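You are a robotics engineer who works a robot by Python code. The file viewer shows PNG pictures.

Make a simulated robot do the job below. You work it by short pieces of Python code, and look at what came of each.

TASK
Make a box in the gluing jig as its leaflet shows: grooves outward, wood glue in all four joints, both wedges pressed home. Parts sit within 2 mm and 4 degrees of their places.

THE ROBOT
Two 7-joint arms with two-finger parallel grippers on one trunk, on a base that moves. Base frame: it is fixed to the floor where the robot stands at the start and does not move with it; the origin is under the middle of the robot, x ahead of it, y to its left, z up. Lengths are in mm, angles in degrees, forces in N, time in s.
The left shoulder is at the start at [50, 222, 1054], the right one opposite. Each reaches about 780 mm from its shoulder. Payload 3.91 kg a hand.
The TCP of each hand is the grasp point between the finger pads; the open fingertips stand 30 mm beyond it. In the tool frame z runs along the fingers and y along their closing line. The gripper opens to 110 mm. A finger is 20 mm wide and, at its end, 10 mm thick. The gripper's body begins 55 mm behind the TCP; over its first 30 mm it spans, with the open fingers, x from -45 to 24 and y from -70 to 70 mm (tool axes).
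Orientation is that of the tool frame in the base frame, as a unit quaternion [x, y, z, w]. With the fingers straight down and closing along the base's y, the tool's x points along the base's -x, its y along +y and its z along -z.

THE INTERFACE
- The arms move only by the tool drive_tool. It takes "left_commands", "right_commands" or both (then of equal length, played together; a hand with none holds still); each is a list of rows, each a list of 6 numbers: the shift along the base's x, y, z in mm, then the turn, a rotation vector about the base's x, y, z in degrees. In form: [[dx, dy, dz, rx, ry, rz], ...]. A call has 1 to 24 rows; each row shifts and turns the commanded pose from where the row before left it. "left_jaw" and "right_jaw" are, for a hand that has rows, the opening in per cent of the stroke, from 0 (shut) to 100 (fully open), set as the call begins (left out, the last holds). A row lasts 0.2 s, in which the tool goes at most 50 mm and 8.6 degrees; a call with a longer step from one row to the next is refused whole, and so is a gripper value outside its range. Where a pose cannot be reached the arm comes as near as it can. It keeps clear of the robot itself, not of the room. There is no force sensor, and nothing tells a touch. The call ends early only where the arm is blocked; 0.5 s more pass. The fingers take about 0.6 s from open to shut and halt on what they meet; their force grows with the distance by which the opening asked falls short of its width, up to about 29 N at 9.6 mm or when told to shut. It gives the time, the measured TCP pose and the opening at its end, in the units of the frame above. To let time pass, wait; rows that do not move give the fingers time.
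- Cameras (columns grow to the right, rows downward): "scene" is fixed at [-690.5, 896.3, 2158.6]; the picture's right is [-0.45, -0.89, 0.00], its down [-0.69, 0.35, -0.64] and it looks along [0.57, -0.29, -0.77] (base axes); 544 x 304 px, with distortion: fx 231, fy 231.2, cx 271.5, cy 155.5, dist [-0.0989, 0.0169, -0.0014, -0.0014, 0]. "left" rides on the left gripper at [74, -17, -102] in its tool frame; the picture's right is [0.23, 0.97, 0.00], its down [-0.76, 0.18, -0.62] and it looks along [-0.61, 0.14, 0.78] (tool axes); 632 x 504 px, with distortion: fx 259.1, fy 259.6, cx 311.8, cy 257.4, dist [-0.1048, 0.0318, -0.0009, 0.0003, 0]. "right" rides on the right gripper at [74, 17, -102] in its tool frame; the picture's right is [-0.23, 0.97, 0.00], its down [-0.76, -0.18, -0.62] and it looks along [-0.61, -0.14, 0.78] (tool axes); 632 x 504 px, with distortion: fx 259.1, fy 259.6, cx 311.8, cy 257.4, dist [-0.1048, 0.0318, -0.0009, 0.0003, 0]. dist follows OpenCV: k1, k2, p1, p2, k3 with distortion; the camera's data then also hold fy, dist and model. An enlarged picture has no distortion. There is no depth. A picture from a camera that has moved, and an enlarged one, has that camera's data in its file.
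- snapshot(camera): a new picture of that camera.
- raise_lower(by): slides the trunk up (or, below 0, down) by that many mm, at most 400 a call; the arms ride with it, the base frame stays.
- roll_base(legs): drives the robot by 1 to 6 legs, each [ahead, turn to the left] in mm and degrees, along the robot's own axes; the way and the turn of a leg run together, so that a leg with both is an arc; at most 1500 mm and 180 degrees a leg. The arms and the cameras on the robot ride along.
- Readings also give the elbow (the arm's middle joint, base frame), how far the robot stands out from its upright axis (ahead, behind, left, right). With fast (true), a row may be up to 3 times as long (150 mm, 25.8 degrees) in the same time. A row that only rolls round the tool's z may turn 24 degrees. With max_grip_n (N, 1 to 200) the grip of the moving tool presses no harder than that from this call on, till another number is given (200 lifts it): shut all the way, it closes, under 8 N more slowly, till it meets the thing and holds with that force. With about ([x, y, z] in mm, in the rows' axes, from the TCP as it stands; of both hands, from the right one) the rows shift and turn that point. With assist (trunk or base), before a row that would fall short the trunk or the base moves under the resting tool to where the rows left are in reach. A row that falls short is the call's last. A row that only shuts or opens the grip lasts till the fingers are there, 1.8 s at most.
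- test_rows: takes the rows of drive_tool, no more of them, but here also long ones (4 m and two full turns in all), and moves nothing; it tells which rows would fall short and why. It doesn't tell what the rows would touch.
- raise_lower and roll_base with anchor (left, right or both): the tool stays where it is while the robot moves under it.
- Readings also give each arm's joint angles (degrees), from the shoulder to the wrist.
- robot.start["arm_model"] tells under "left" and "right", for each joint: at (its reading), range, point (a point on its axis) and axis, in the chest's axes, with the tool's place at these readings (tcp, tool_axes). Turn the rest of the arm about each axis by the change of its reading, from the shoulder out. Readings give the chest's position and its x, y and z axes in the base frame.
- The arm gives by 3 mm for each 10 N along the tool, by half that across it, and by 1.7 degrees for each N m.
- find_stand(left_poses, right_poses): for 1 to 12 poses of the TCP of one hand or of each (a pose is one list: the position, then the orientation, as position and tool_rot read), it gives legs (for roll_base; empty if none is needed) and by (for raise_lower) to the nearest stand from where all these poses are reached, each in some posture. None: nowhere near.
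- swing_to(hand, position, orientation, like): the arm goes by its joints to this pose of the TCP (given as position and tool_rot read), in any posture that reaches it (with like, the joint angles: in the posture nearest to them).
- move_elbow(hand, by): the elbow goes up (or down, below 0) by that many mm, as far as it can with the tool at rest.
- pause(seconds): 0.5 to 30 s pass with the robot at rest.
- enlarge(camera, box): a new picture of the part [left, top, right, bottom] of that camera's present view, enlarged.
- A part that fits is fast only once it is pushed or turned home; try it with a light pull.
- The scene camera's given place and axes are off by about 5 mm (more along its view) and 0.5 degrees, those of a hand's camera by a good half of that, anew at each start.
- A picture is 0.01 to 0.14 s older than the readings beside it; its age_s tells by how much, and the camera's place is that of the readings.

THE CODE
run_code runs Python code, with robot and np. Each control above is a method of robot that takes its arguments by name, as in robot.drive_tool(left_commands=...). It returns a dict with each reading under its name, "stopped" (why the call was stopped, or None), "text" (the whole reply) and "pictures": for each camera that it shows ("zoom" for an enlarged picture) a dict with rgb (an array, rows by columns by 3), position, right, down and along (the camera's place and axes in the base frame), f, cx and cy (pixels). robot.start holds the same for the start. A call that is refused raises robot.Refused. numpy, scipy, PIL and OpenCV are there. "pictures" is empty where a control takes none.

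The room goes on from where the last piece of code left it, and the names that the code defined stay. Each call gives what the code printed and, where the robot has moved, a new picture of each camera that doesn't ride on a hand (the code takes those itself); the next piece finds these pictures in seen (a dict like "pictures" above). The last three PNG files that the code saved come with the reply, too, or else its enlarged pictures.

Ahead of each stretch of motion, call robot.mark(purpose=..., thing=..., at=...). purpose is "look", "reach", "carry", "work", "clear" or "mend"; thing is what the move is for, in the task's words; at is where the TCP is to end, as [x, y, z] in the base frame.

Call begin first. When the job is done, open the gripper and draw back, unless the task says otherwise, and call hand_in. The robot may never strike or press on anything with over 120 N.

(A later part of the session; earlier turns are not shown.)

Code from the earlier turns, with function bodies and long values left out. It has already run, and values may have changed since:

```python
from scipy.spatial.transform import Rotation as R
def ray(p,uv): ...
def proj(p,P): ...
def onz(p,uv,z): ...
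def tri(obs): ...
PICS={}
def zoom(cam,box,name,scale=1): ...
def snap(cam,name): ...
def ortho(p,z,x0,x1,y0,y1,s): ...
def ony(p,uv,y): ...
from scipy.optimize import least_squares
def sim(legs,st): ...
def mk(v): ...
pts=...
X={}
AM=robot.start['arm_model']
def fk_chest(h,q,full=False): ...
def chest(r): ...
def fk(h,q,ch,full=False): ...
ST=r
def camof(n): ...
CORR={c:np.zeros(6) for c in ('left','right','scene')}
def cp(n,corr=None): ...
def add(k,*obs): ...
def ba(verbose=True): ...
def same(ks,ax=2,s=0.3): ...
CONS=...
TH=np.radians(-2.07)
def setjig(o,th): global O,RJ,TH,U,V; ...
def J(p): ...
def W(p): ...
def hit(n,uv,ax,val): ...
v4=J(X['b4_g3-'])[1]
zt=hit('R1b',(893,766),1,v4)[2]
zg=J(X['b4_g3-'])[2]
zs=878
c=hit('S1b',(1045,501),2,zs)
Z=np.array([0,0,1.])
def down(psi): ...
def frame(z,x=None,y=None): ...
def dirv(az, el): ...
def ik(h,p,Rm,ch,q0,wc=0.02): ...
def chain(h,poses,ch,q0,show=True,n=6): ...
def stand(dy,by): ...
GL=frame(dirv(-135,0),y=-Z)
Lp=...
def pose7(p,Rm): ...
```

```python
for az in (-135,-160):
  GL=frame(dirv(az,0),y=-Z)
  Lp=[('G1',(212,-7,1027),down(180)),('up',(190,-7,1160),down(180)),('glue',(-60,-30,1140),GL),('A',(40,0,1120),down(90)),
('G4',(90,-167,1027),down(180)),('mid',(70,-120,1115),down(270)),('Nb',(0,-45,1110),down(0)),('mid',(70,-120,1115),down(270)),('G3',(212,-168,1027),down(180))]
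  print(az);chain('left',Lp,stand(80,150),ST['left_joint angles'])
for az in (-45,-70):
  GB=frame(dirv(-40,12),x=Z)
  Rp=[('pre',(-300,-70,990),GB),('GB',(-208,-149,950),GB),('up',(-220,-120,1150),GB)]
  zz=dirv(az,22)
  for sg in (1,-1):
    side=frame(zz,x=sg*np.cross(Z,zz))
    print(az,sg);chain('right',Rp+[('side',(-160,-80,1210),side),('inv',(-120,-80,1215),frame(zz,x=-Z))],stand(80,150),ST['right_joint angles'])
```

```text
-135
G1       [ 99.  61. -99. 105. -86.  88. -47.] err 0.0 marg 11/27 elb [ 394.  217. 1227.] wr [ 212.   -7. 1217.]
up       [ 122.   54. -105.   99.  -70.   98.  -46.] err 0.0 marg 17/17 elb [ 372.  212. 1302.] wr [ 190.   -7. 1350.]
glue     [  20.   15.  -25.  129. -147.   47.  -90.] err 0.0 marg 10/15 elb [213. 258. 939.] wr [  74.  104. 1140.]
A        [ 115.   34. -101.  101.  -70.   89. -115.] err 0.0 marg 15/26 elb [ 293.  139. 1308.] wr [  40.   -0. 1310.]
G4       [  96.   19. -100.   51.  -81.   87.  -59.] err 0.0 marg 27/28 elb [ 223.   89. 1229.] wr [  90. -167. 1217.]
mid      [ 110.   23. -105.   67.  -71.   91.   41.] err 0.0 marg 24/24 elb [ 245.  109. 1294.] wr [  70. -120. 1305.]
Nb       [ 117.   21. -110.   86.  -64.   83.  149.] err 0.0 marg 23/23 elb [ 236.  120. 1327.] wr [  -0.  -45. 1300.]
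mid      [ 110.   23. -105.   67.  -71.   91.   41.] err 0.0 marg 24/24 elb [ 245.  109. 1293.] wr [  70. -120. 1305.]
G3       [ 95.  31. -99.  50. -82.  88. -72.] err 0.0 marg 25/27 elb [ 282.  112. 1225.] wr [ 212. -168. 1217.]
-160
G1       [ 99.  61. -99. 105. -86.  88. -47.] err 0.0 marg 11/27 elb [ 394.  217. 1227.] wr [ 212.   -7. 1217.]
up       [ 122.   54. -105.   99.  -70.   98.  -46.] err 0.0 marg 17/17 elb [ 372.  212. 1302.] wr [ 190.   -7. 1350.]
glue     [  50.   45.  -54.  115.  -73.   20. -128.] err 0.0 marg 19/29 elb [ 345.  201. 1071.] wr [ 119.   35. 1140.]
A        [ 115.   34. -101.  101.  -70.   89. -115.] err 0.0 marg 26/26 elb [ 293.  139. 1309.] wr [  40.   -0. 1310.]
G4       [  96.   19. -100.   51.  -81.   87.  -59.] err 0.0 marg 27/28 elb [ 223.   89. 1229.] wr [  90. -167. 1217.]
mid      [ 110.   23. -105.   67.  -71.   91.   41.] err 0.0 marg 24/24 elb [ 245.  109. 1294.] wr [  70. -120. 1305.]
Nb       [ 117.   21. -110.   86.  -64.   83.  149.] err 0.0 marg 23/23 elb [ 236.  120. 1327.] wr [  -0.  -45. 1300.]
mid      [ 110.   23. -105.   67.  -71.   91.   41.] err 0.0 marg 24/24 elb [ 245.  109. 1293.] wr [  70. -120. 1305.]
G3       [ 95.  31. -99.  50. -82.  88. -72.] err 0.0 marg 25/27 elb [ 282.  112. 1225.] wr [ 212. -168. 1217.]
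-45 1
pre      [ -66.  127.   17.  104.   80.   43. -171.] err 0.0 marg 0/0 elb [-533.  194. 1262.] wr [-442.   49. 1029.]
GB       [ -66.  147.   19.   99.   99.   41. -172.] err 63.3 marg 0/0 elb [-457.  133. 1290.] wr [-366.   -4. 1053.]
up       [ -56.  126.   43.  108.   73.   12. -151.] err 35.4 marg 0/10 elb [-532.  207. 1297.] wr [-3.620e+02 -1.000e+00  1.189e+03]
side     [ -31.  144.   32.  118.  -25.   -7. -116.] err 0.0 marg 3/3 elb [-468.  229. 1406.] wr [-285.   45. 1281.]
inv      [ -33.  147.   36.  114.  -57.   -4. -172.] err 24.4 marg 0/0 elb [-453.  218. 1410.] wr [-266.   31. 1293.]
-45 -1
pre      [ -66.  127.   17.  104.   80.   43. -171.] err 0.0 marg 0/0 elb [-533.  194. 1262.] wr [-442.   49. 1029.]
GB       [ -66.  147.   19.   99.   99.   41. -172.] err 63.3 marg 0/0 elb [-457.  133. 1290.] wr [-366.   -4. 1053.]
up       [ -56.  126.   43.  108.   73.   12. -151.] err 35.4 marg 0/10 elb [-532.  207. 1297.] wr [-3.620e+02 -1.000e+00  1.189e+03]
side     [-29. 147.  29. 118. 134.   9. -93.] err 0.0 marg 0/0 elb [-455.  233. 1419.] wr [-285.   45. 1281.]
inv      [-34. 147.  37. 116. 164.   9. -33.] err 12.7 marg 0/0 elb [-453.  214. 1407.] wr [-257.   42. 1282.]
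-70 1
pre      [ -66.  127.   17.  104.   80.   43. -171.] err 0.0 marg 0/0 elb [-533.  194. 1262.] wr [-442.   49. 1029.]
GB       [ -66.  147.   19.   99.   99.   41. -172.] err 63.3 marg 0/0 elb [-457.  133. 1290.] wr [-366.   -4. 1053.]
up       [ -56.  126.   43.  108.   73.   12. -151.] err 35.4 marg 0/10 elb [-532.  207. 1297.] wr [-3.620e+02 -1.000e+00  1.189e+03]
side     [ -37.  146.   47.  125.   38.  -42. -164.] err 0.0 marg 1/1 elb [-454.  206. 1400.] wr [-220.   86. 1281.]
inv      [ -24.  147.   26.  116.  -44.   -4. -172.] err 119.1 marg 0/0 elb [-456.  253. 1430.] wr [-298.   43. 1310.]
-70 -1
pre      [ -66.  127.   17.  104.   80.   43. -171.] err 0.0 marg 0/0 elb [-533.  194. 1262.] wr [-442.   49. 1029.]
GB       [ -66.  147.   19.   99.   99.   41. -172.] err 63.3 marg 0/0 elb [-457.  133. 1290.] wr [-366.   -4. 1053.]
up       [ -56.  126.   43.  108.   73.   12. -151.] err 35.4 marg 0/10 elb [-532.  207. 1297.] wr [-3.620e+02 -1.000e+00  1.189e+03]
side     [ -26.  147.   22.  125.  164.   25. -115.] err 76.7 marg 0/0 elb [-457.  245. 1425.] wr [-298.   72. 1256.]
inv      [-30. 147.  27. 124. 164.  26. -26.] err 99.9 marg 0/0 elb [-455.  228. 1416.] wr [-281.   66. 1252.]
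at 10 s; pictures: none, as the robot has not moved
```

```python
GB=frame(dirv(-40,12),x=Z)
zz=dirv(-65,22)
for seed in ([60,40,60,90,-60,40,100],[60,40,60,90,60,40,-60],[60,40,60,90,100,-40,100],[60,40,60,90,-100,-40,-100]):
  q,e,m=ik('right',W((-300,-70,990)),RJ@GB,stand(80,150),np.array(seed,float));print('seed',q.round(),e,m)
  for sg in (1,-1):
    side=frame(zz,x=sg*np.cross(Z,zz))
    print(sg);chain('right',[('GB',(-208,-149,950),GB),('up',(-220,-130,1100),GB),('side',(-160,-80,1210),side),('inv',(-120,-80,1215),frame(zz,x=-Z))],stand(80,150),q)
```

```text
seed [  6.  28.   5. 104. -91.  57. -56.] 0.002918454345400587 40.33859621446665
1
GB       [ 34.  40. -45.  85. -67.  22. -66.] err 0.0 marg 43/59 elb [-479.  228. 1014.] wr [-350.  -30.  989.]
up       [ 60.  58. -64. 104. -80.  18. -26.] err 0.0 marg 40/40 elb [-542.  215. 1126.] wr [-362.  -11. 1139.]
side     [  93.   47.  -77.  124. -137.   62.  -27.] err 0.0 marg 20/20 elb [-506.  156. 1220.] wr [-234.   80. 1281.]
inv      [ 105.   40.  -89.  121. -138.   61. -107.] err 0.0 marg 20/23 elb [-476.  139. 1267.] wr [-194.   80. 1286.]
-1
GB       [ 34.  40. -45.  85. -67.  22. -66.] err 0.0 marg 43/59 elb [-479.  228. 1014.] wr [-350.  -30.  989.]
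up       [ 60.  58. -64. 104. -80.  18. -26.] err 0.0 marg 40/40 elb [-542.  215. 1126.] wr [-362.  -11. 1139.]
side     [  62.   33.  -41.  124. -144.   80.  130.] err 0.0 marg 18/20 elb [-451.  137. 1099.] wr [-234.   80. 1281.]
inv      [  43.  -11.   -7.  121. -164.   98.  172.] err 41.7 marg 0/0 elb [-240.  158. 1006.] wr [-233.   64. 1279.]
seed [   8.   16.   15.  104. -100.   69.  -57.] 0.030830376093207476 39.22115701222377
1
GB       [ 34.  40. -45.  85. -66.  22. -66.] err 0.0 marg 43/59 elb [-480.  227. 1014.] wr [-350.  -30.  989.]
up       [ 60.  58. -64. 104. -80.  18. -26.] err 0.0 marg 40/40 elb [-542.  215. 1126.] wr [-362.  -11. 1139.]
side     [  93.   47.  -77.  124. -137.   62.  -27.] err 0.0 marg 20/20 elb [-506.  156. 1220.] wr [-234.   80. 1281.]
inv      [ 105.   40.  -89.  121. -138.   61. -107.] err 0.0 marg 20/23 elb [-476.  139. 1267.] wr [-194.   80. 1286.]
-1
GB       [ 34.  40. -45.  85. -66.  22. -66.] err 0.0 marg 43/59 elb [-480.  227. 1014.] wr [-350.  -30.  989.]
up       [ 60.  58. -64. 104. -80.  18. -26.] err 0.0 marg 40/40 elb [-542.  215. 1126.] wr [-362.  -11. 1139.]
side     [  62.   33.  -41.  124. -144.   80.  130.] err 0.0 marg 18/20 elb [-451.  137. 1099.] wr [-234.   80. 1281.]
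inv      [  43.  -11.   -7.  121. -164.   98.  172.] err 41.7 marg 0/0 elb [-240.  158. 1006.] wr [-233.   64. 1279.]
seed [  6.  26.   7. 104.  88. -59. 124.] 0.0098495596523006 40.30010816569208
1
GB       [ 21.  21. -14.  85.  84. -44. 120.] err 0.0 marg 43/44 elb [-402.  252.  951.] wr [-350.  -30.  990.]
up       [ 29.  15.  -0. 104.  66. -68. 146.] err 0.0 marg 26/26 elb [-378.  217.  962.] wr [-362.  -11. 1140.]
side     [ 59.  29. -36. 124.  34. -83. 126.] err 0.0 marg 20/20 elb [-434.  136. 1080.] wr [-234.   80. 1281.]
inv      [ 93.  39. -76. 121.  41. -68.  65.] err 0.0 marg 20/23 elb [-471.  128. 1220.] wr [-194.   80. 1286.]
-1
GB       [ 21.  21. -14.  85.  84. -44. 120.] err 0.0 marg 43/44 elb [-402.  252.  951.] wr [-350.  -30.  990.]
up       [ 29.  15.  -0. 104.  66. -68. 146.] err 0.0 marg 26/26 elb [-378.  217.  962.] wr [-362.  -11. 1140.]
side     [149. -23. 147. 115. -62. -75. 153.] err 192.8 marg 0/0 elb [-194.  214. 1433.] wr [-369.   39. 1283.]
inv      [143.   0. 147. 144. -62. -97. 172.] err 274.7 marg 0/0 elb [-312.  181. 1433.] wr [-413.  188. 1163.]
seed [ 106.   -5.  147.  104.  -53. -102.   23.] 0.001645797683549686 2.842170943040401e-14
1
GB       [ 96. -18. 147.  85. -36. -89.  35.] err 0.0 marg 0/0 elb [-217.   87. 1218.] wr [-350.  -30.  990.]
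up       [122. -21. 147. 104. -47. -92.  43.] err 0.0 marg 0/0 elb [-201.  125. 1337.] wr [-362.  -11. 1140.]
side     [149. -23. 147. 115. -62. -75. -27.] err 119.9 marg 0/0 elb [-194.  214. 1433.] wr [-369.   39. 1283.]
inv      [ 147.  -23.  147.  110.  -64.  -75. -112.] err 153.2 marg 0/0 elb [-194.  209. 1429.] wr [-363.   18. 1293.]
-1
GB       [ 96. -18. 147.  85. -36. -89.  35.] err 0.0 marg 0/0 elb [-217.   87. 1218.] wr [-350.  -30.  990.]
up       [122. -21. 147. 104. -47. -92.  43.] err 0.0 marg 0/0 elb [-201.  125. 1337.] wr [-362.  -11. 1140.]
side     [149. -23. 147. 115. -62. -75. 153.] err 119.8 marg 0/0 elb [-194.  214. 1433.] wr [-369.   39. 1283.]
inv      [143.   0. 147. 144. -62. -97. 172.] err 274.7 marg 0/0 elb [-312.  181. 1433.] wr [-413.  188. 1163.]
at 10 s; pictures: none, as the robot has not moved
```

```python
robot.mark(purpose='reach',thing='boards',at=ST['left_position'])
r=robot.raise_lower(by=150,anchor='both');print(r['text']);ST=r
RP=frame(dirv(-45,30),x=Z);pp=(-345,10,1120)
q1,e,m=ik('right',W(pp),RJ@RP,chest(ST),np.array([50,50,-60,100,-70,30,-50.]));print(q1.round(),e,m)
q0=np.array(ST['right_joint angles'])
for t in np.linspace(0,1,11):
    p_,R_,pt=fk('right',q0+(q1-q0)*t,chest(ST),True);print(J(p_).round(),J(pt[5]).round(),J(pt[3]).round())
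```

```text
t: 12.8
left_position: [913.2, -168.4, 1214.8]
left_tool_rot: [0.717, 0.697, 0.0, 0.0]
left_gripper_width: 110.1
left_joint angles: [127.0, 14.8, -99.7, 86.0, -54.5, 93.3, -110.8]
left_elbow: [1176.3, -60.9, 1378.4]
right_position: [589.6, -106.0, 1250.6]
right_tool_rot: [0.717, 0.697, -0.001, 0.001]
right_gripper_width: 110.1
right_joint angles: [-6.9, 133.0, 27.6, 104.2, -44.4, 93.2, -150.9]
right_elbow: [469.8, 156.1, 1414.7]
trunk travel left (down, up): [-446.0, 36.0]
robot x, y, heading: [905.5, 233.7, -91.7]
stands out: [448.0, 293.0, 342.0, 508.0]
chest position: [908.1, 234.6, 1203.5]
chest axes: [[-0.0296, -0.9996, 0.0001], [0.9996, -0.0296, 0.0], [0.0, 0.0001, 1.0]]
[ 49.  77. -41. 112. -76.  43. -21.] 0.0045081400025926265 32.30665792353206
[-383.  150. 1250.] [-383.  150. 1440.] [-512.  406. 1410.]
[-412.  141. 1241.] [-427.  161. 1430.] [-533.  426. 1390.]
[-437.  132. 1228.] [-464.  170. 1412.] [-551.  442. 1366.]
[-455.  122. 1212.] [-494.  177. 1390.] [-567.  452. 1339.]
[-466.  110. 1194.] [-516.  181. 1363.] [-579.  457. 1311.]
[-468.   96. 1174.] [-528.  180. 1334.] [-589.  457. 1281.]
[-461.   79. 1156.] [-532.  174. 1304.] [-595.  451. 1253.]
[-444.   61. 1141.] [-527.  165. 1276.] [-598.  440. 1226.]
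[-419.   42. 1129.] [-513.  153. 1252.] [-598.  424. 1201.]
[-386.   25. 1122.] [-490.  140. 1231.] [-595.  404. 1180.]
[-345.   10. 1120.] [-461.  126. 1215.] [-588.  381. 1164.]
at 13 s; pictures: scene
```

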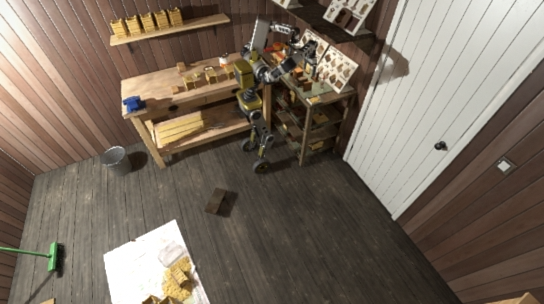

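```python
robot.mark(purpose='reach',thing='wood glue bottle',at=list(map(float,W(pp))))
r=robot.swing_to(hand='right',position=list(map(float,W(pp))),orientation=list(map(float,R.from_matrix(RJ@RP).as_quat())),like=list(map(float,q1)));print(r['text'])
if not r['stopped']:
    r=robot.roll_base(legs=[[80,0]],anchor='both');print(r['text'])
ST=r
snap('right','R2')
```

```text
t: 15.9
left_position: [913.7, -167.9, 1215.7]
left_tool_rot: [0.717, 0.697, 0.0, 0.0]
left_gripper_width: 110.1
left_joint angles: [127.1, 14.8, -99.6, 85.9, -54.5, 93.4, -110.9]
left_elbow: [1176.3, -60.9, 1378.4]
right_position: [626.0, -247.8, 1120.5]
right_tool_rot: [0.794, -0.346, 0.457, 0.201]
right_gripper_width: 110.1
right_joint angles: [48.6, 77.1, -40.8, 111.8, -77.1, 43.2, -20.4]
right_elbow: [395.0, 129.2, 1161.4]
trunk travel left (down, up): [-446.0, 36.0]
robot x, y, heading: [905.5, 233.8, -91.7]
stands out: [558.0, 293.0, 342.0, 576.0]
chest position: [908.1, 234.7, 1203.6]
chest axes: [[-0.0296, -0.9996, 0.0002], [0.9996, -0.0296, 0.0], [0.0, 0.0002, 1.0]]
t: 18.2
left_position: [913.1, -166.8, 1216.4]
left_tool_rot: [0.718, 0.696, 0.0, 0.0]
left_gripper_width: 110.1
left_joint angles: [131.7, 19.0, -95.9, 102.9, -49.9, 89.7, -98.3]
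left_elbow: [1196.3, -118.9, 1395.0]
right_position: [624.6, -245.7, 1119.2]
right_tool_rot: [0.794, -0.346, 0.457, 0.201]
right_gripper_width: 110.1
right_joint angles: [42.4, 98.8, -43.9, 128.2, -62.2, 27.8, -27.5]
right_elbow: [383.3, 134.6, 1239.2]
trunk travel left (down, up): [-447.0, 35.0]
robot x, y, heading: [903.8, 157.4, -91.8]
stands out: [478.0, 293.0, 354.0, 584.0]
chest position: [904.8, 157.8, 1204.8]
chest axes: [[-0.0312, -0.9995, 0.0004], [0.9995, -0.0312, 0.0], [0.0, 0.0004, 1.0]]
at 18 s; pictures: scene, R2.png
```

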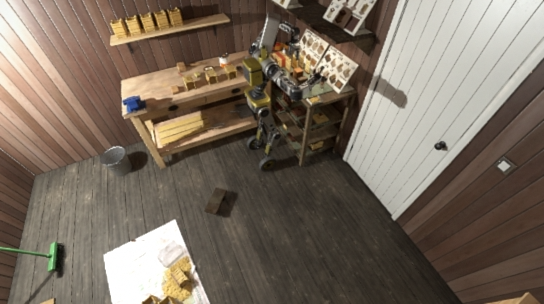

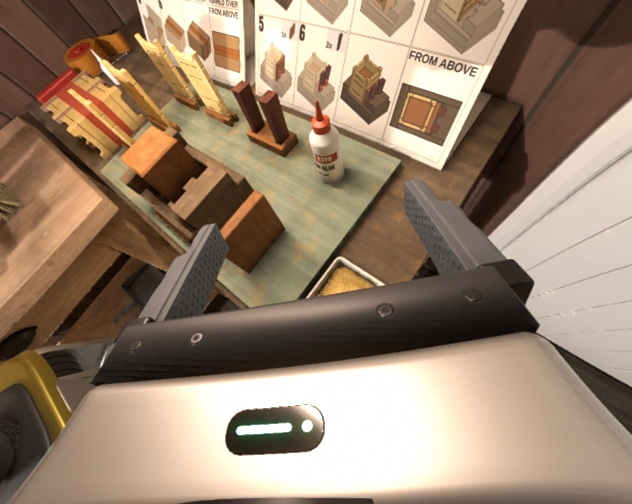

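```python
zoom('right',[330,30,490,160],'R2a',2)
zoom('right',[225,40,385,190],'R2b',2)
zoom('right',[100,110,300,280],'R2c',2)
```

```text
at 18 s; pictures: R2a.png, R2b.png, R2c.png
```

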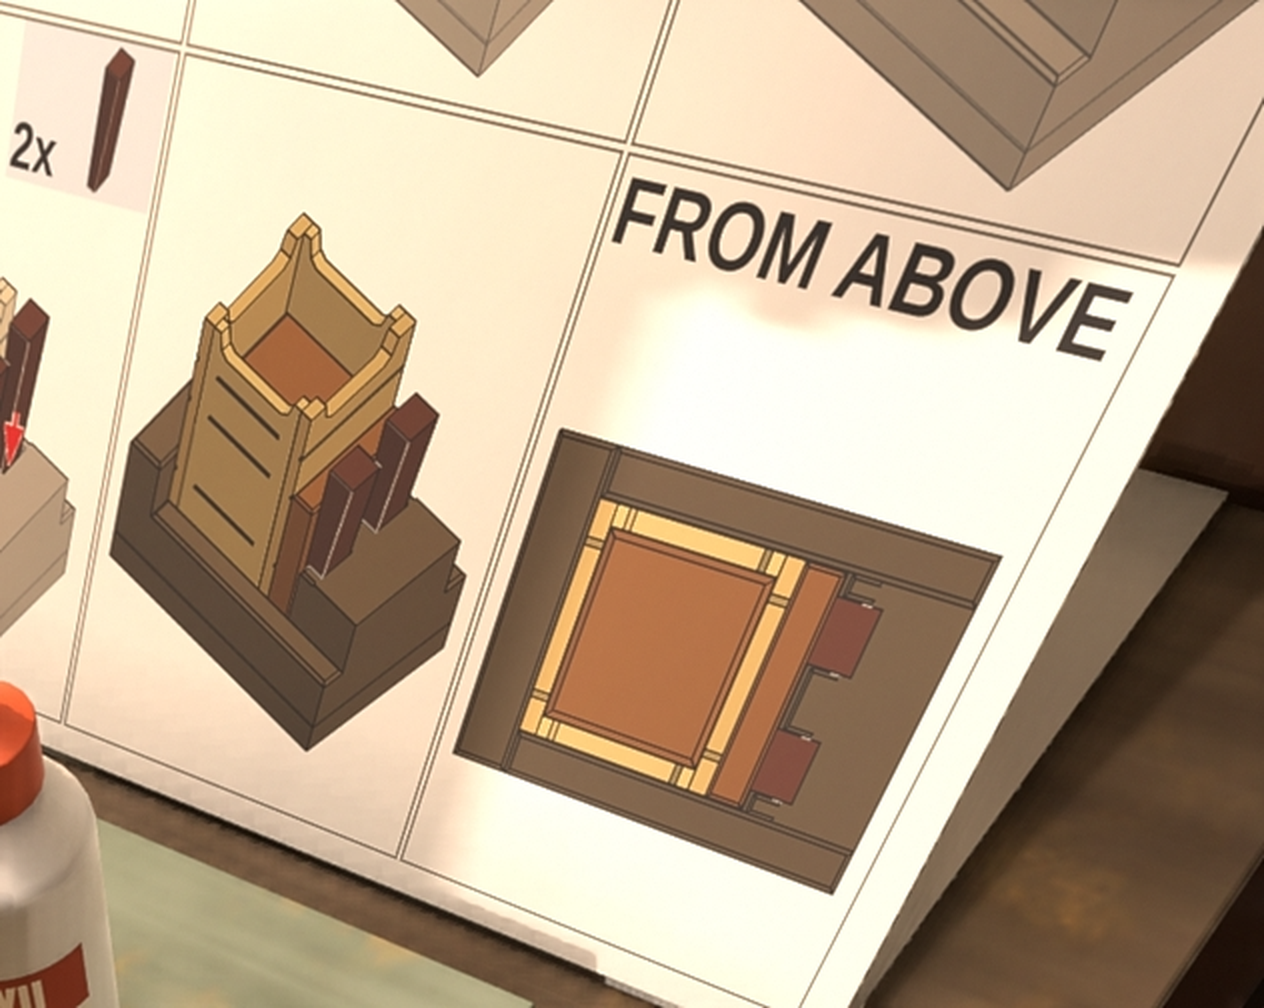

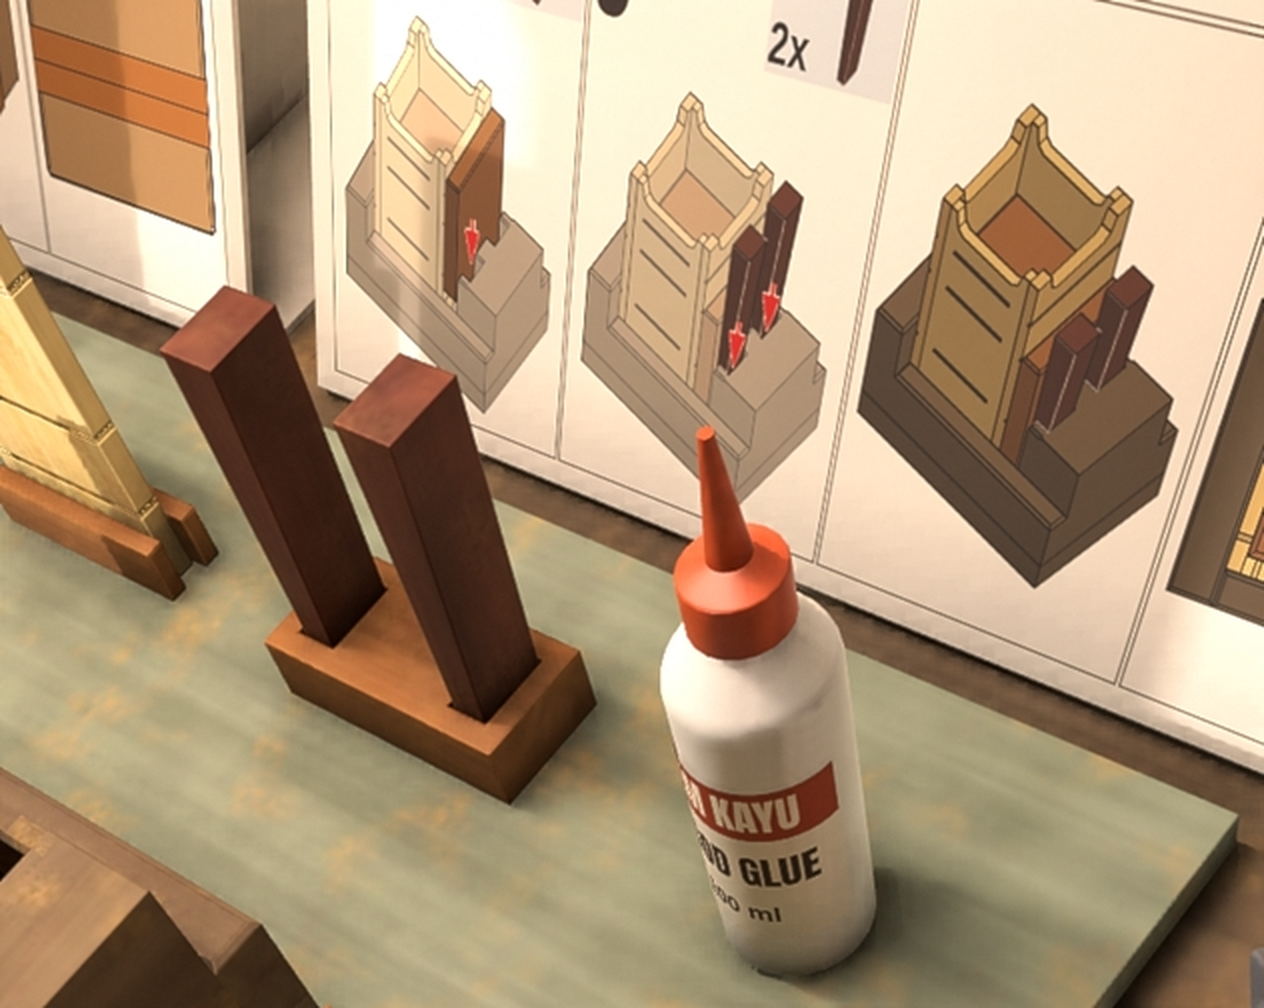

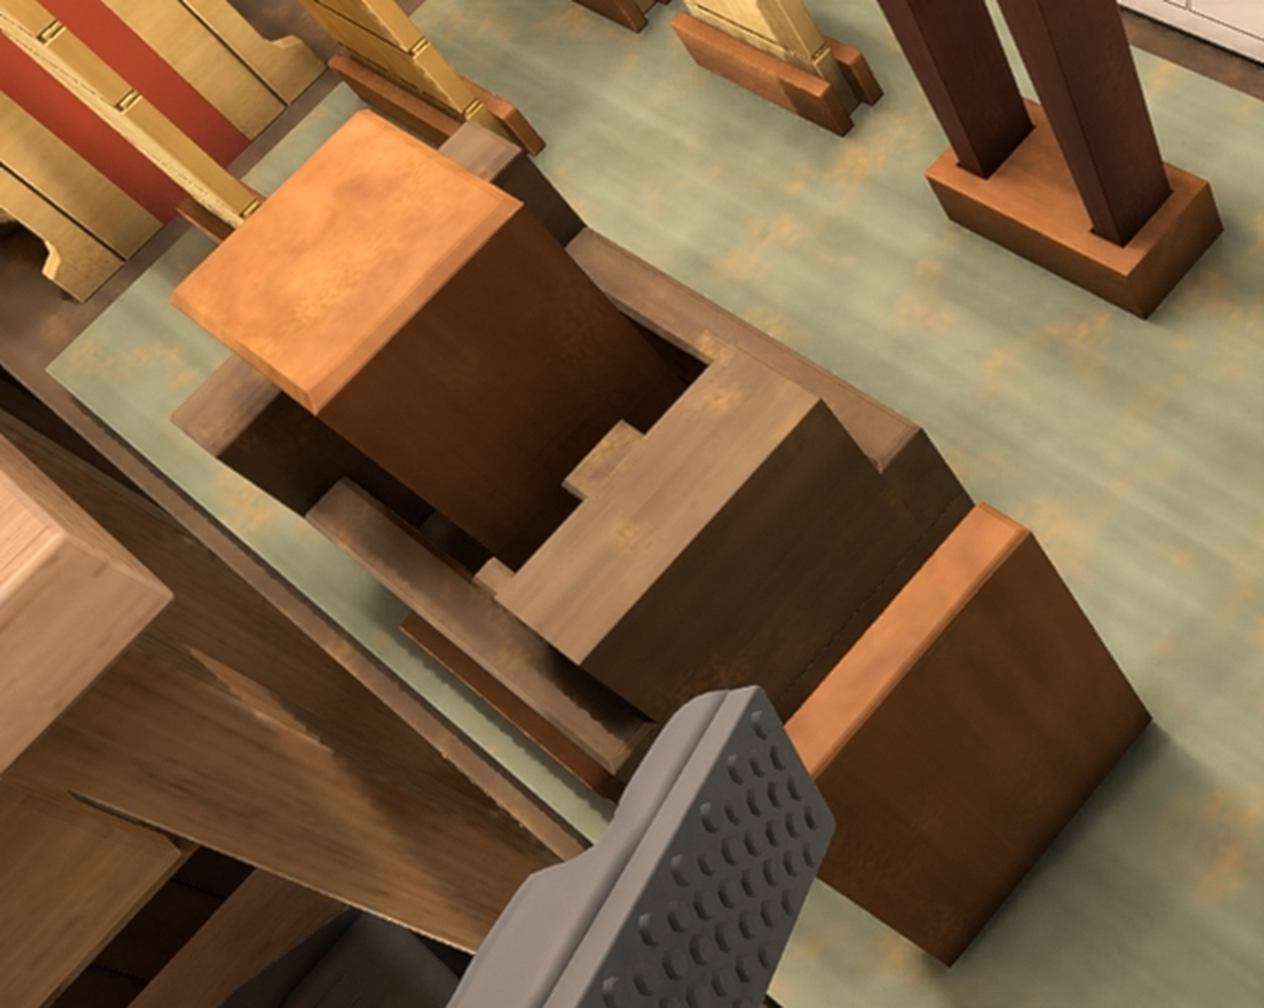

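```python
zoom('right',[90,25,245,145],'R2d',2)
zoom('left',[240,120,420,265],'L2a',2)
zoom('right',[250,0,400,120],'R2e',2)
```

```text
at 18 s; pictures: R2d.png, L2a.png, R2e.png
```

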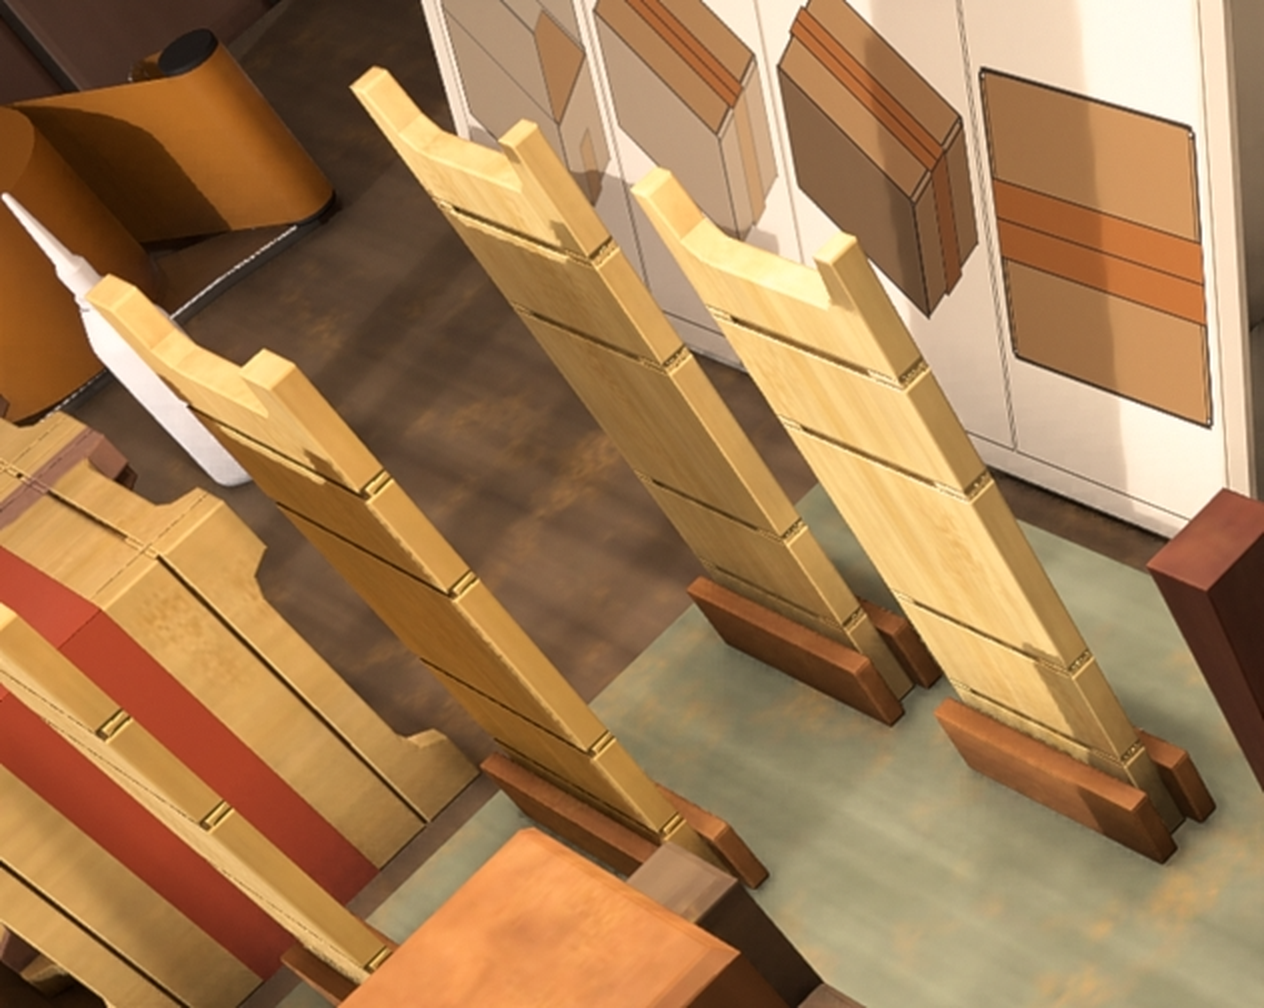

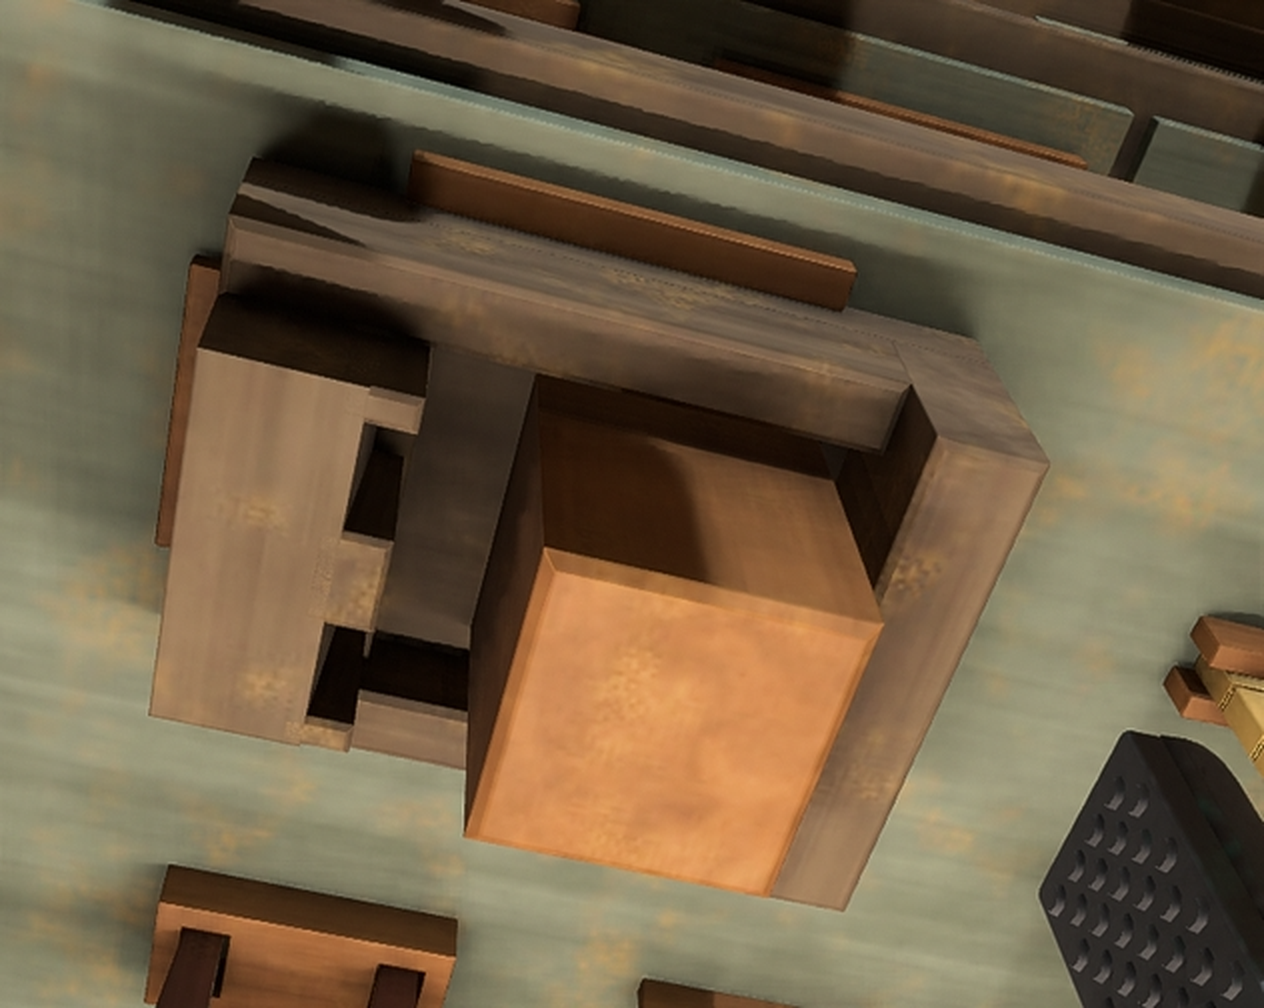

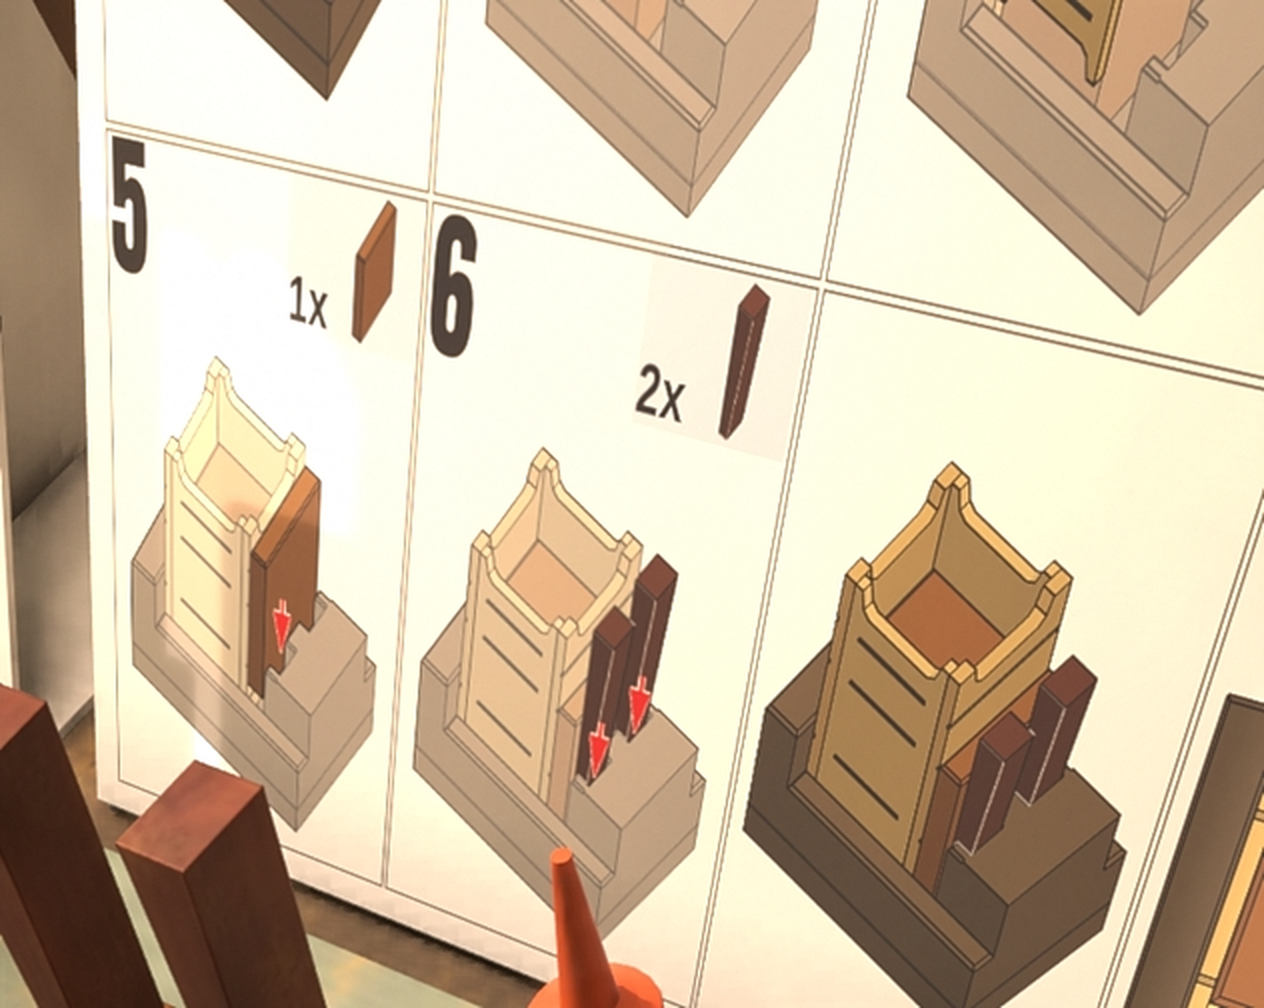

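```python
add('core_f-',('R2c',(315,415)),('L2a',(544,546)))
add('core_f+',('R2c',(171,300)),('L2a',(882,622)))
add('core_b-',('R2c',(524,204)),('L2a',(465,835)))
add('core_b+',('L2a',(768,895)))
add('wb_f-',('R2c',(581,666)),('L2a',(199,346)))
add('wb_b-',('R2c',(820,398)),('L2a',(149,715)))
add('wb_mid_f',('R2c',(563,485)))
add('wb_mid_b',('R2c',(621,420)))
add('fence_f+',('R2c',(171,419)),('L2a',(1050,463)))
add('matFL',('R2c',(47,370)))
add('matBR',('R2b',(1237,817)))
add('tip',('R2b',(706,433)),('R2e',(562,855)))
add('wh_f+',('R2b',(292,692)),('R2c',(947,219)))
add('wh_f-',('R2b',(510,803)),('R2c',(1144,318)),('L1a',(167,861)),('L2a',(170,866)))
add('w2top_f-',('R2b',(212,373)))
add('w2top_f+',('R2b',(162,350)))
add('w2top_b-',('R2b',(275,305)),('R1d',(1023,872)))
pts['w2top_b-']=[('R2b',(275,305))]
add('w1top_f-',('R2b',(389,448)),('L1d',(808,904)))
add('w1top_f+',('R2b',(334,423)),('L1d',(863,909)))
add('caul_b-bot',('R2c',(1153,718)),('S1b',(424,483)))
add('caul_f-bot',('R2c',(950,967)))
add('caul_b-top',('R2c',(1031,533)),('S1b',(441,368)))
add('B4_hL_f-',('R1b',(893,766)),('R2d',(832,265)))
add('B4_hL_b-',('R1b',(883,793)),('R2d',(858,238)))
add('B4_hR_f+',('R1b',(1229,718)),('R2d',(632,190)))
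add('B4_hR_b+',('R1b',(1217,741)),('R2d',(657,168)))
add('h4_f-bot',('R2d',(1163,863)))
add('h3_f-bot',('R2d',(892,725)))
CONS.append(same(['B4_hL_f-','B4_hL_b-','B4_hR_f+','B4_hR_b+']))
CONS.append(same(['matBR','wh_f-','caul_b-bot'],2,.7))
ba(False)
def refit_jig():
    ks={'core_f-':(-35.5,35.5),'core_f+':(35.5,35.5),'core_b-':(-35.5,-35.5),'core_b+':(35.5,-35.5)}
    o=np.mean([X[k] for k in ks],0)
    d=(X['base_f+']-X['base_f-'])+(X['fence_f+']-X['rail_f-'])+(X['core_f+']-X['core_f-'])+(X['core_b+']-X['core_b-'])
    e=(X['core_f+']-X['core_b+'])+(X['core_f-']-X['core_b-'])+(X['wb_f-']-X['wb_b-'])+(X['wb_f+']-X['wb_b+'])
    th=np.arctan2(d[1]-e[0],d[0]+e[1]);setjig(o,th);print('jig',O.round(2),np.degrees(th).round(2))
refit_jig()
def showX(pre=None):
    for c in CORR:print(c,CORR[c].round(2))
    for k in X:
        if pre and not k.startswith(pre):continue
        print(k,J(X[k]).round(1),[(n,round(float(np.linalg.norm(np.cross(X[k]-cp(n)['position'],ray(cp(n),uv)))),1)) for n,uv in pts[k]])
showX()
zt=X['B4_hL_f-'][2]
print('B3',[hit('R2d',uv,2,zt) for uv in [(350,88),(376,66),(512,147),(537,124)]])
print('B2',[hit('R2d',uv,2,zt) for uv in [(85,297),(109,276),(268,390),(295,365)]])
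```

```text
jig [ 967.75 -269.59    0.  ] -1.98
left [-0.15 -1.24 -5.74 -0.21 -0.01 -0.2 ]
right [ 2.62 -0.11 -0.32 -0.05 -0.14  0.21]
scene [ 6.16  0.77  3.2  -0.02  0.54  0.13]
core_f- [ -35.5   35.5 1008.2] [('L1a', 0.4), ('R1a', 0.6), ('S1b', 2.5), ('s0', 5.1), ('R2c', 0.2), ('L2a', 1.5)]
core_f+ [  35.4   35.1 1008.2] [('L1a', 0.8), ('R1a', 0.4), ('s0', 0.5), ('R2c', 0.3), ('L2a', 1.7)]
core_b- [ -35.5  -35.5 1008.1] [('L1a', 1.1), ('R1a', 0.3), ('S1b', 1.7), ('R2c', 0.3), ('L2a', 1.0)]
core_b+ [  35.5  -35.1 1008.3] [('L1a', 0.4), ('R1a', 0.5), ('S1b', 1.4), ('s0', 1.1), ('L2a', 1.8)]
wb_f- [-109.3   44.2  970.3] [('L1a', 0.5), ('R1a', 0.4), ('S1b', 1.0), ('R2c', 0.4), ('L2a', 1.7)]
wb_b- [-109.2  -44.4  970.4] [('L1a', 0.2), ('R1a', 0.3), ('S1b', 2.5), ('R2c', 0.2), ('L2a', 1.8)]
wb_f+ [-62.3  44.6 970.3] [('L1a', 0.3), ('R1a', 0.3)]
wb_mid_f [-62.1  11.3 969. ] [('L1a', 0.1), ('R1a', 0.2), ('R2c', 0.1)]
wb_mid_b [-61.7 -11.4 969. ] [('L1a', 0.3), ('R1a', 0.4), ('R2c', 0.0)]
wb_b+ [-62.1 -44.1 969. ] [('L1a', 0.0), ('R1a', 0.0)]
fence_f+ [ 70.2  61.2 968.7] [('L1a', 0.6), ('R1a', 0.4), ('R2c', 0.2), ('L2a', 2.0)]
fence_f- [ 44.8  61.7 968.7] [('L1a', 0.2), ('R1a', 0.4)]
rail_f- [-109.    61.7  938.2] [('L1a', 0.2), ('R1a', 0.3)]
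rail_f+ [ 44.7  61.3 938.3] [('L1a', 0.3), ('R1a', 0.5)]
rail_in+ [ 43.8  44.9 939.8] [('L1a', 0.2), ('R1a', 0.4)]
base_f- [-108.8   61.4  893. ] [('L1a', 0.1), ('R1a', 0.2)]
base_f+ [ 70.5  61.3 892.9] [('L1a', 0.2), ('R1a', 0.4)]
h4_f-bot [  49.  -154.5  892.8] [('L1b', 0.2), ('R1b', 0.3), ('R2d', 0.1)]
h4_f+bot [ 132.3 -154.7  892.8] [('L1b', 0.2), ('R1b', 0.1)]
h4_b+top [ 134.4 -161.2  907.7] [('L1b', 0.1), ('R1b', 0.2)]
h3_f-bot [ 168.4 -154.7  892.9] [('L1b', 0.2), ('R1b', 0.3), ('R2d', 0.3)]
wh_f+ [ -14.6 -144.9  892.9] [('L1a', 0.2), ('R1b', 0.7), ('R2b', 0.2), ('R2c', 0.7)]
b4_g3- [  55.4 -162.   984. ] [('L1b', 0.2), ('R1b', 0.4)]
b4_g3+ [ 126.6 -162.2  983.2] [('L1b', 0.4), ('R1b', 0.7)]
b3_g3- [ 177.  -164.3  983. ] [('L1b', 0.2), ('R1b', 0.4)]
caul_f-top [-196.8   48.8  986.1] [('L1d', 0.1), ('R1d', 0.3), ('S1b', 3.2)]
caul_f+top [-181.3   48.8  985.6] [('L1d', 0.2), ('R1d', 0.5), ('S1b', 1.5)]
caul_f-bot [-196.8   48.5  893.2] [('L1d', 0.3), ('R1d', 0.6), ('S1b', 2.8), ('R2c', 0.4)]
caul_f+bot [-181.5   48.1  893. ] [('L1d', 0.2), ('R1d', 0.1), ('S1b', 1.5)]
matBR [-279.9 -232.8  892.9] [('R1d', 0.3), ('S1b', 1.0), ('l0', 0.1), ('r0', 1.2), ('s0', 1.1), ('R2b', 0.3)]
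matFR [-280.    85.5  892.2] [('R1d', 0.3), ('S1b', 5.5), ('r0', 0.3), ('s0', 2.9)]
matFL [279.6  84.2 892.6] [('L1c', 0.2), ('s0', 0.6), ('R2c', 0.4)]
tip [-202.7 -152.4 1033.3] [('S1b', 0.5), ('l0', 0.2), ('s0', 1.0), ('R2b', 0.0), ('R2e', 0.1)]
w2top_f- [ -43.9 -152.6  997.4] [('L1d', 0.4), ('R1d', 0.3), ('R2b', 0.4)]
w2top_f+ [ -24.9 -153.1  996.6] [('L1d', 1.1), ('R1d', 0.1), ('R2b', 0.8)]
leafBR [-338.6 -256.2  883. ] [('R1d', 0.2), ('S1b', 2.5), ('r0', 0.4)]
wh_f- [-104.6 -145.3  893.3] [('R2b', 0.1), ('R2c', 0.5), ('L1a', 0.3), ('L2a', 1.7)]
w1top_f- [-102.4 -153.6  996.9] [('R2b', 0.3), ('L1d', 0.4)]
w1top_f+ [ -84.5 -153.4  996.6] [('R2b', 0.4), ('L1d', 0.7)]
caul_b-bot [-196.8  -39.1  893. ] [('R2c', 0.1), ('S1b', 1.1)]
caul_b-top [-199.6  -37.5  988.4] [('R2c', 0.1), ('S1b', 1.2)]
B4_hL_f- [  54.3 -161.5 1031.7] [('R1b', 0.2), ('R2d', 0.1)]
B4_hL_b- [  55.5 -170.3 1031.7] [('R1b', 0.4), ('R2d', 0.2)]
B4_hR_f+ [ 127.  -162.2 1031.7] [('R1b', 0.2), ('R2d', 0.2)]
B4_hR_b+ [ 128.1 -169.9 1031.6] [('R1b', 0.3), ('R2d', 0.3)]
B3 [array([ 248.2, -161.8, 1031.7]), array([ 248. , -170.3, 1031.7]), array([ 175.8, -161.9, 1031.7]), array([ 176. , -170. , 1031.7])]
B2 [array([ 256.2,  -81.9, 1031.7]), array([ 256.3,  -89.5, 1031.7]), array([ 167.7,  -81.5, 1031.7]), array([ 168. ,  -89.7, 1031.7])]
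at 18 s; pictures: none, as the robot has not moved
```

```python
np.set_printoptions(suppress=True,linewidth=160)
for n in ['L1','L1a','L1b','L2a','R2','R2a','R2c']:
    p=PICS[n];print(n,p['position'],p['right'],p['down'],p['along'],p['f'],p['cx'],p['cy'],p.get('fy'))
s=robot.snapshot(camera='left');print(s.keys(),s['text']);print({k:v for k,v in s['pictures']['left'].items() if k!='rgb'})
print(ST['left_position'],ST['left_tool_rot'])
for k in ['core_f-','core_f+','wb_f-','wb_b-','wh_f-']:
    print(k,[(n,(proj(cp(n),X[k])-uv).round(1)) for n,uv in pts[k] if n[0]=='L'])
```

```text
L1 [ 898.3  -94.2 1318.3] [0.98   0.1986 0.0015] [ 0.1544 -0.7667  0.6231] [ 0.1249 -0.6104 -0.7821] 259.1 311.8 257.4 259.6
L1a [ 898.3  -94.2 1318.3] [0.98   0.1986 0.0015] [ 0.1544 -0.7667  0.6231] [ 0.1249 -0.6104 -0.7821] 1731.4 503.7 957.1 None
L1b [ 898.3  -94.2 1318.3] [0.98   0.1986 0.0015] [ 0.1544 -0.7667  0.6231] [ 0.1249 -0.6104 -0.7821] 1704.4 -51.3 467.1 None
L2a [ 897.6  -94.3 1317.7] [ 0.9805  0.1967 -0.0001] [ 0.1538 -0.7661  0.6241] [ 0.1227 -0.6119 -0.7814] 1731.4 503.7 957.1 None
R2 [ 577.3 -218.4 1234.5] [-0.7931 -0.5775 -0.194 ] [-0.4957  0.7969 -0.3453] [ 0.354  -0.1777 -0.9182] 259.1 311.8 257.4 259.6
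R2a [ 577.3 -218.4 1234.5] [-0.7931 -0.5775 -0.194 ] [-0.4957  0.7969 -0.3453] [ 0.354  -0.1777 -0.9182] 1759.6 -90.1 1678.7 None
R2c [ 577.3 -218.4 1234.5] [-0.7931 -0.5775 -0.194 ] [-0.4957  0.7969 -0.3453] [ 0.354  -0.1777 -0.9182] 1423.8 1296.5 875.7 None
dict_keys(['stopped', 'text', 'taken', 'pictures']) taken
{'position': array([ 897.6,  -94.3, 1317.7]), 'right': array([ 0.9805,  0.1967, -0.0001]), 'down': array([ 0.1538, -0.7661,  0.6241]), 'along': array([ 0.1227, -0.6119, -0.7814]), 'f': 259.1, 'cx': 311.8, 'cy': 257.4, 'fy': 259.6, 'dist': array([-0.1048,  0.0318, -0.0009,  0.0003,  0.    ]), 'model': 'radial', 'age_s': 0.044}
[913.1, -166.8, 1216.4] [0.718, 0.696, 0.0, 0.0]
core_f- [('L1a', array([-1.6,  1.2])), ('L2a', array([ 3. , -7.5]))]
core_f+ [('L1a', array([-2.8,  3.2])), ('L2a', array([ 7.5, -4.7]))]
wb_f- [('L1a', array([-2.2,  0.3])), ('L2a', array([ 1.8, -8.4]))]
wb_b- [('L1a', array([-0.4,  0.8])), ('L2a', array([ 4.4, -6.5]))]
wh_f- [('L1a', array([-0.6,  0.9])), ('L2a', array([ 2.8, -4.8]))]
at 18 s; pictures: none, as the robot has not moved
```

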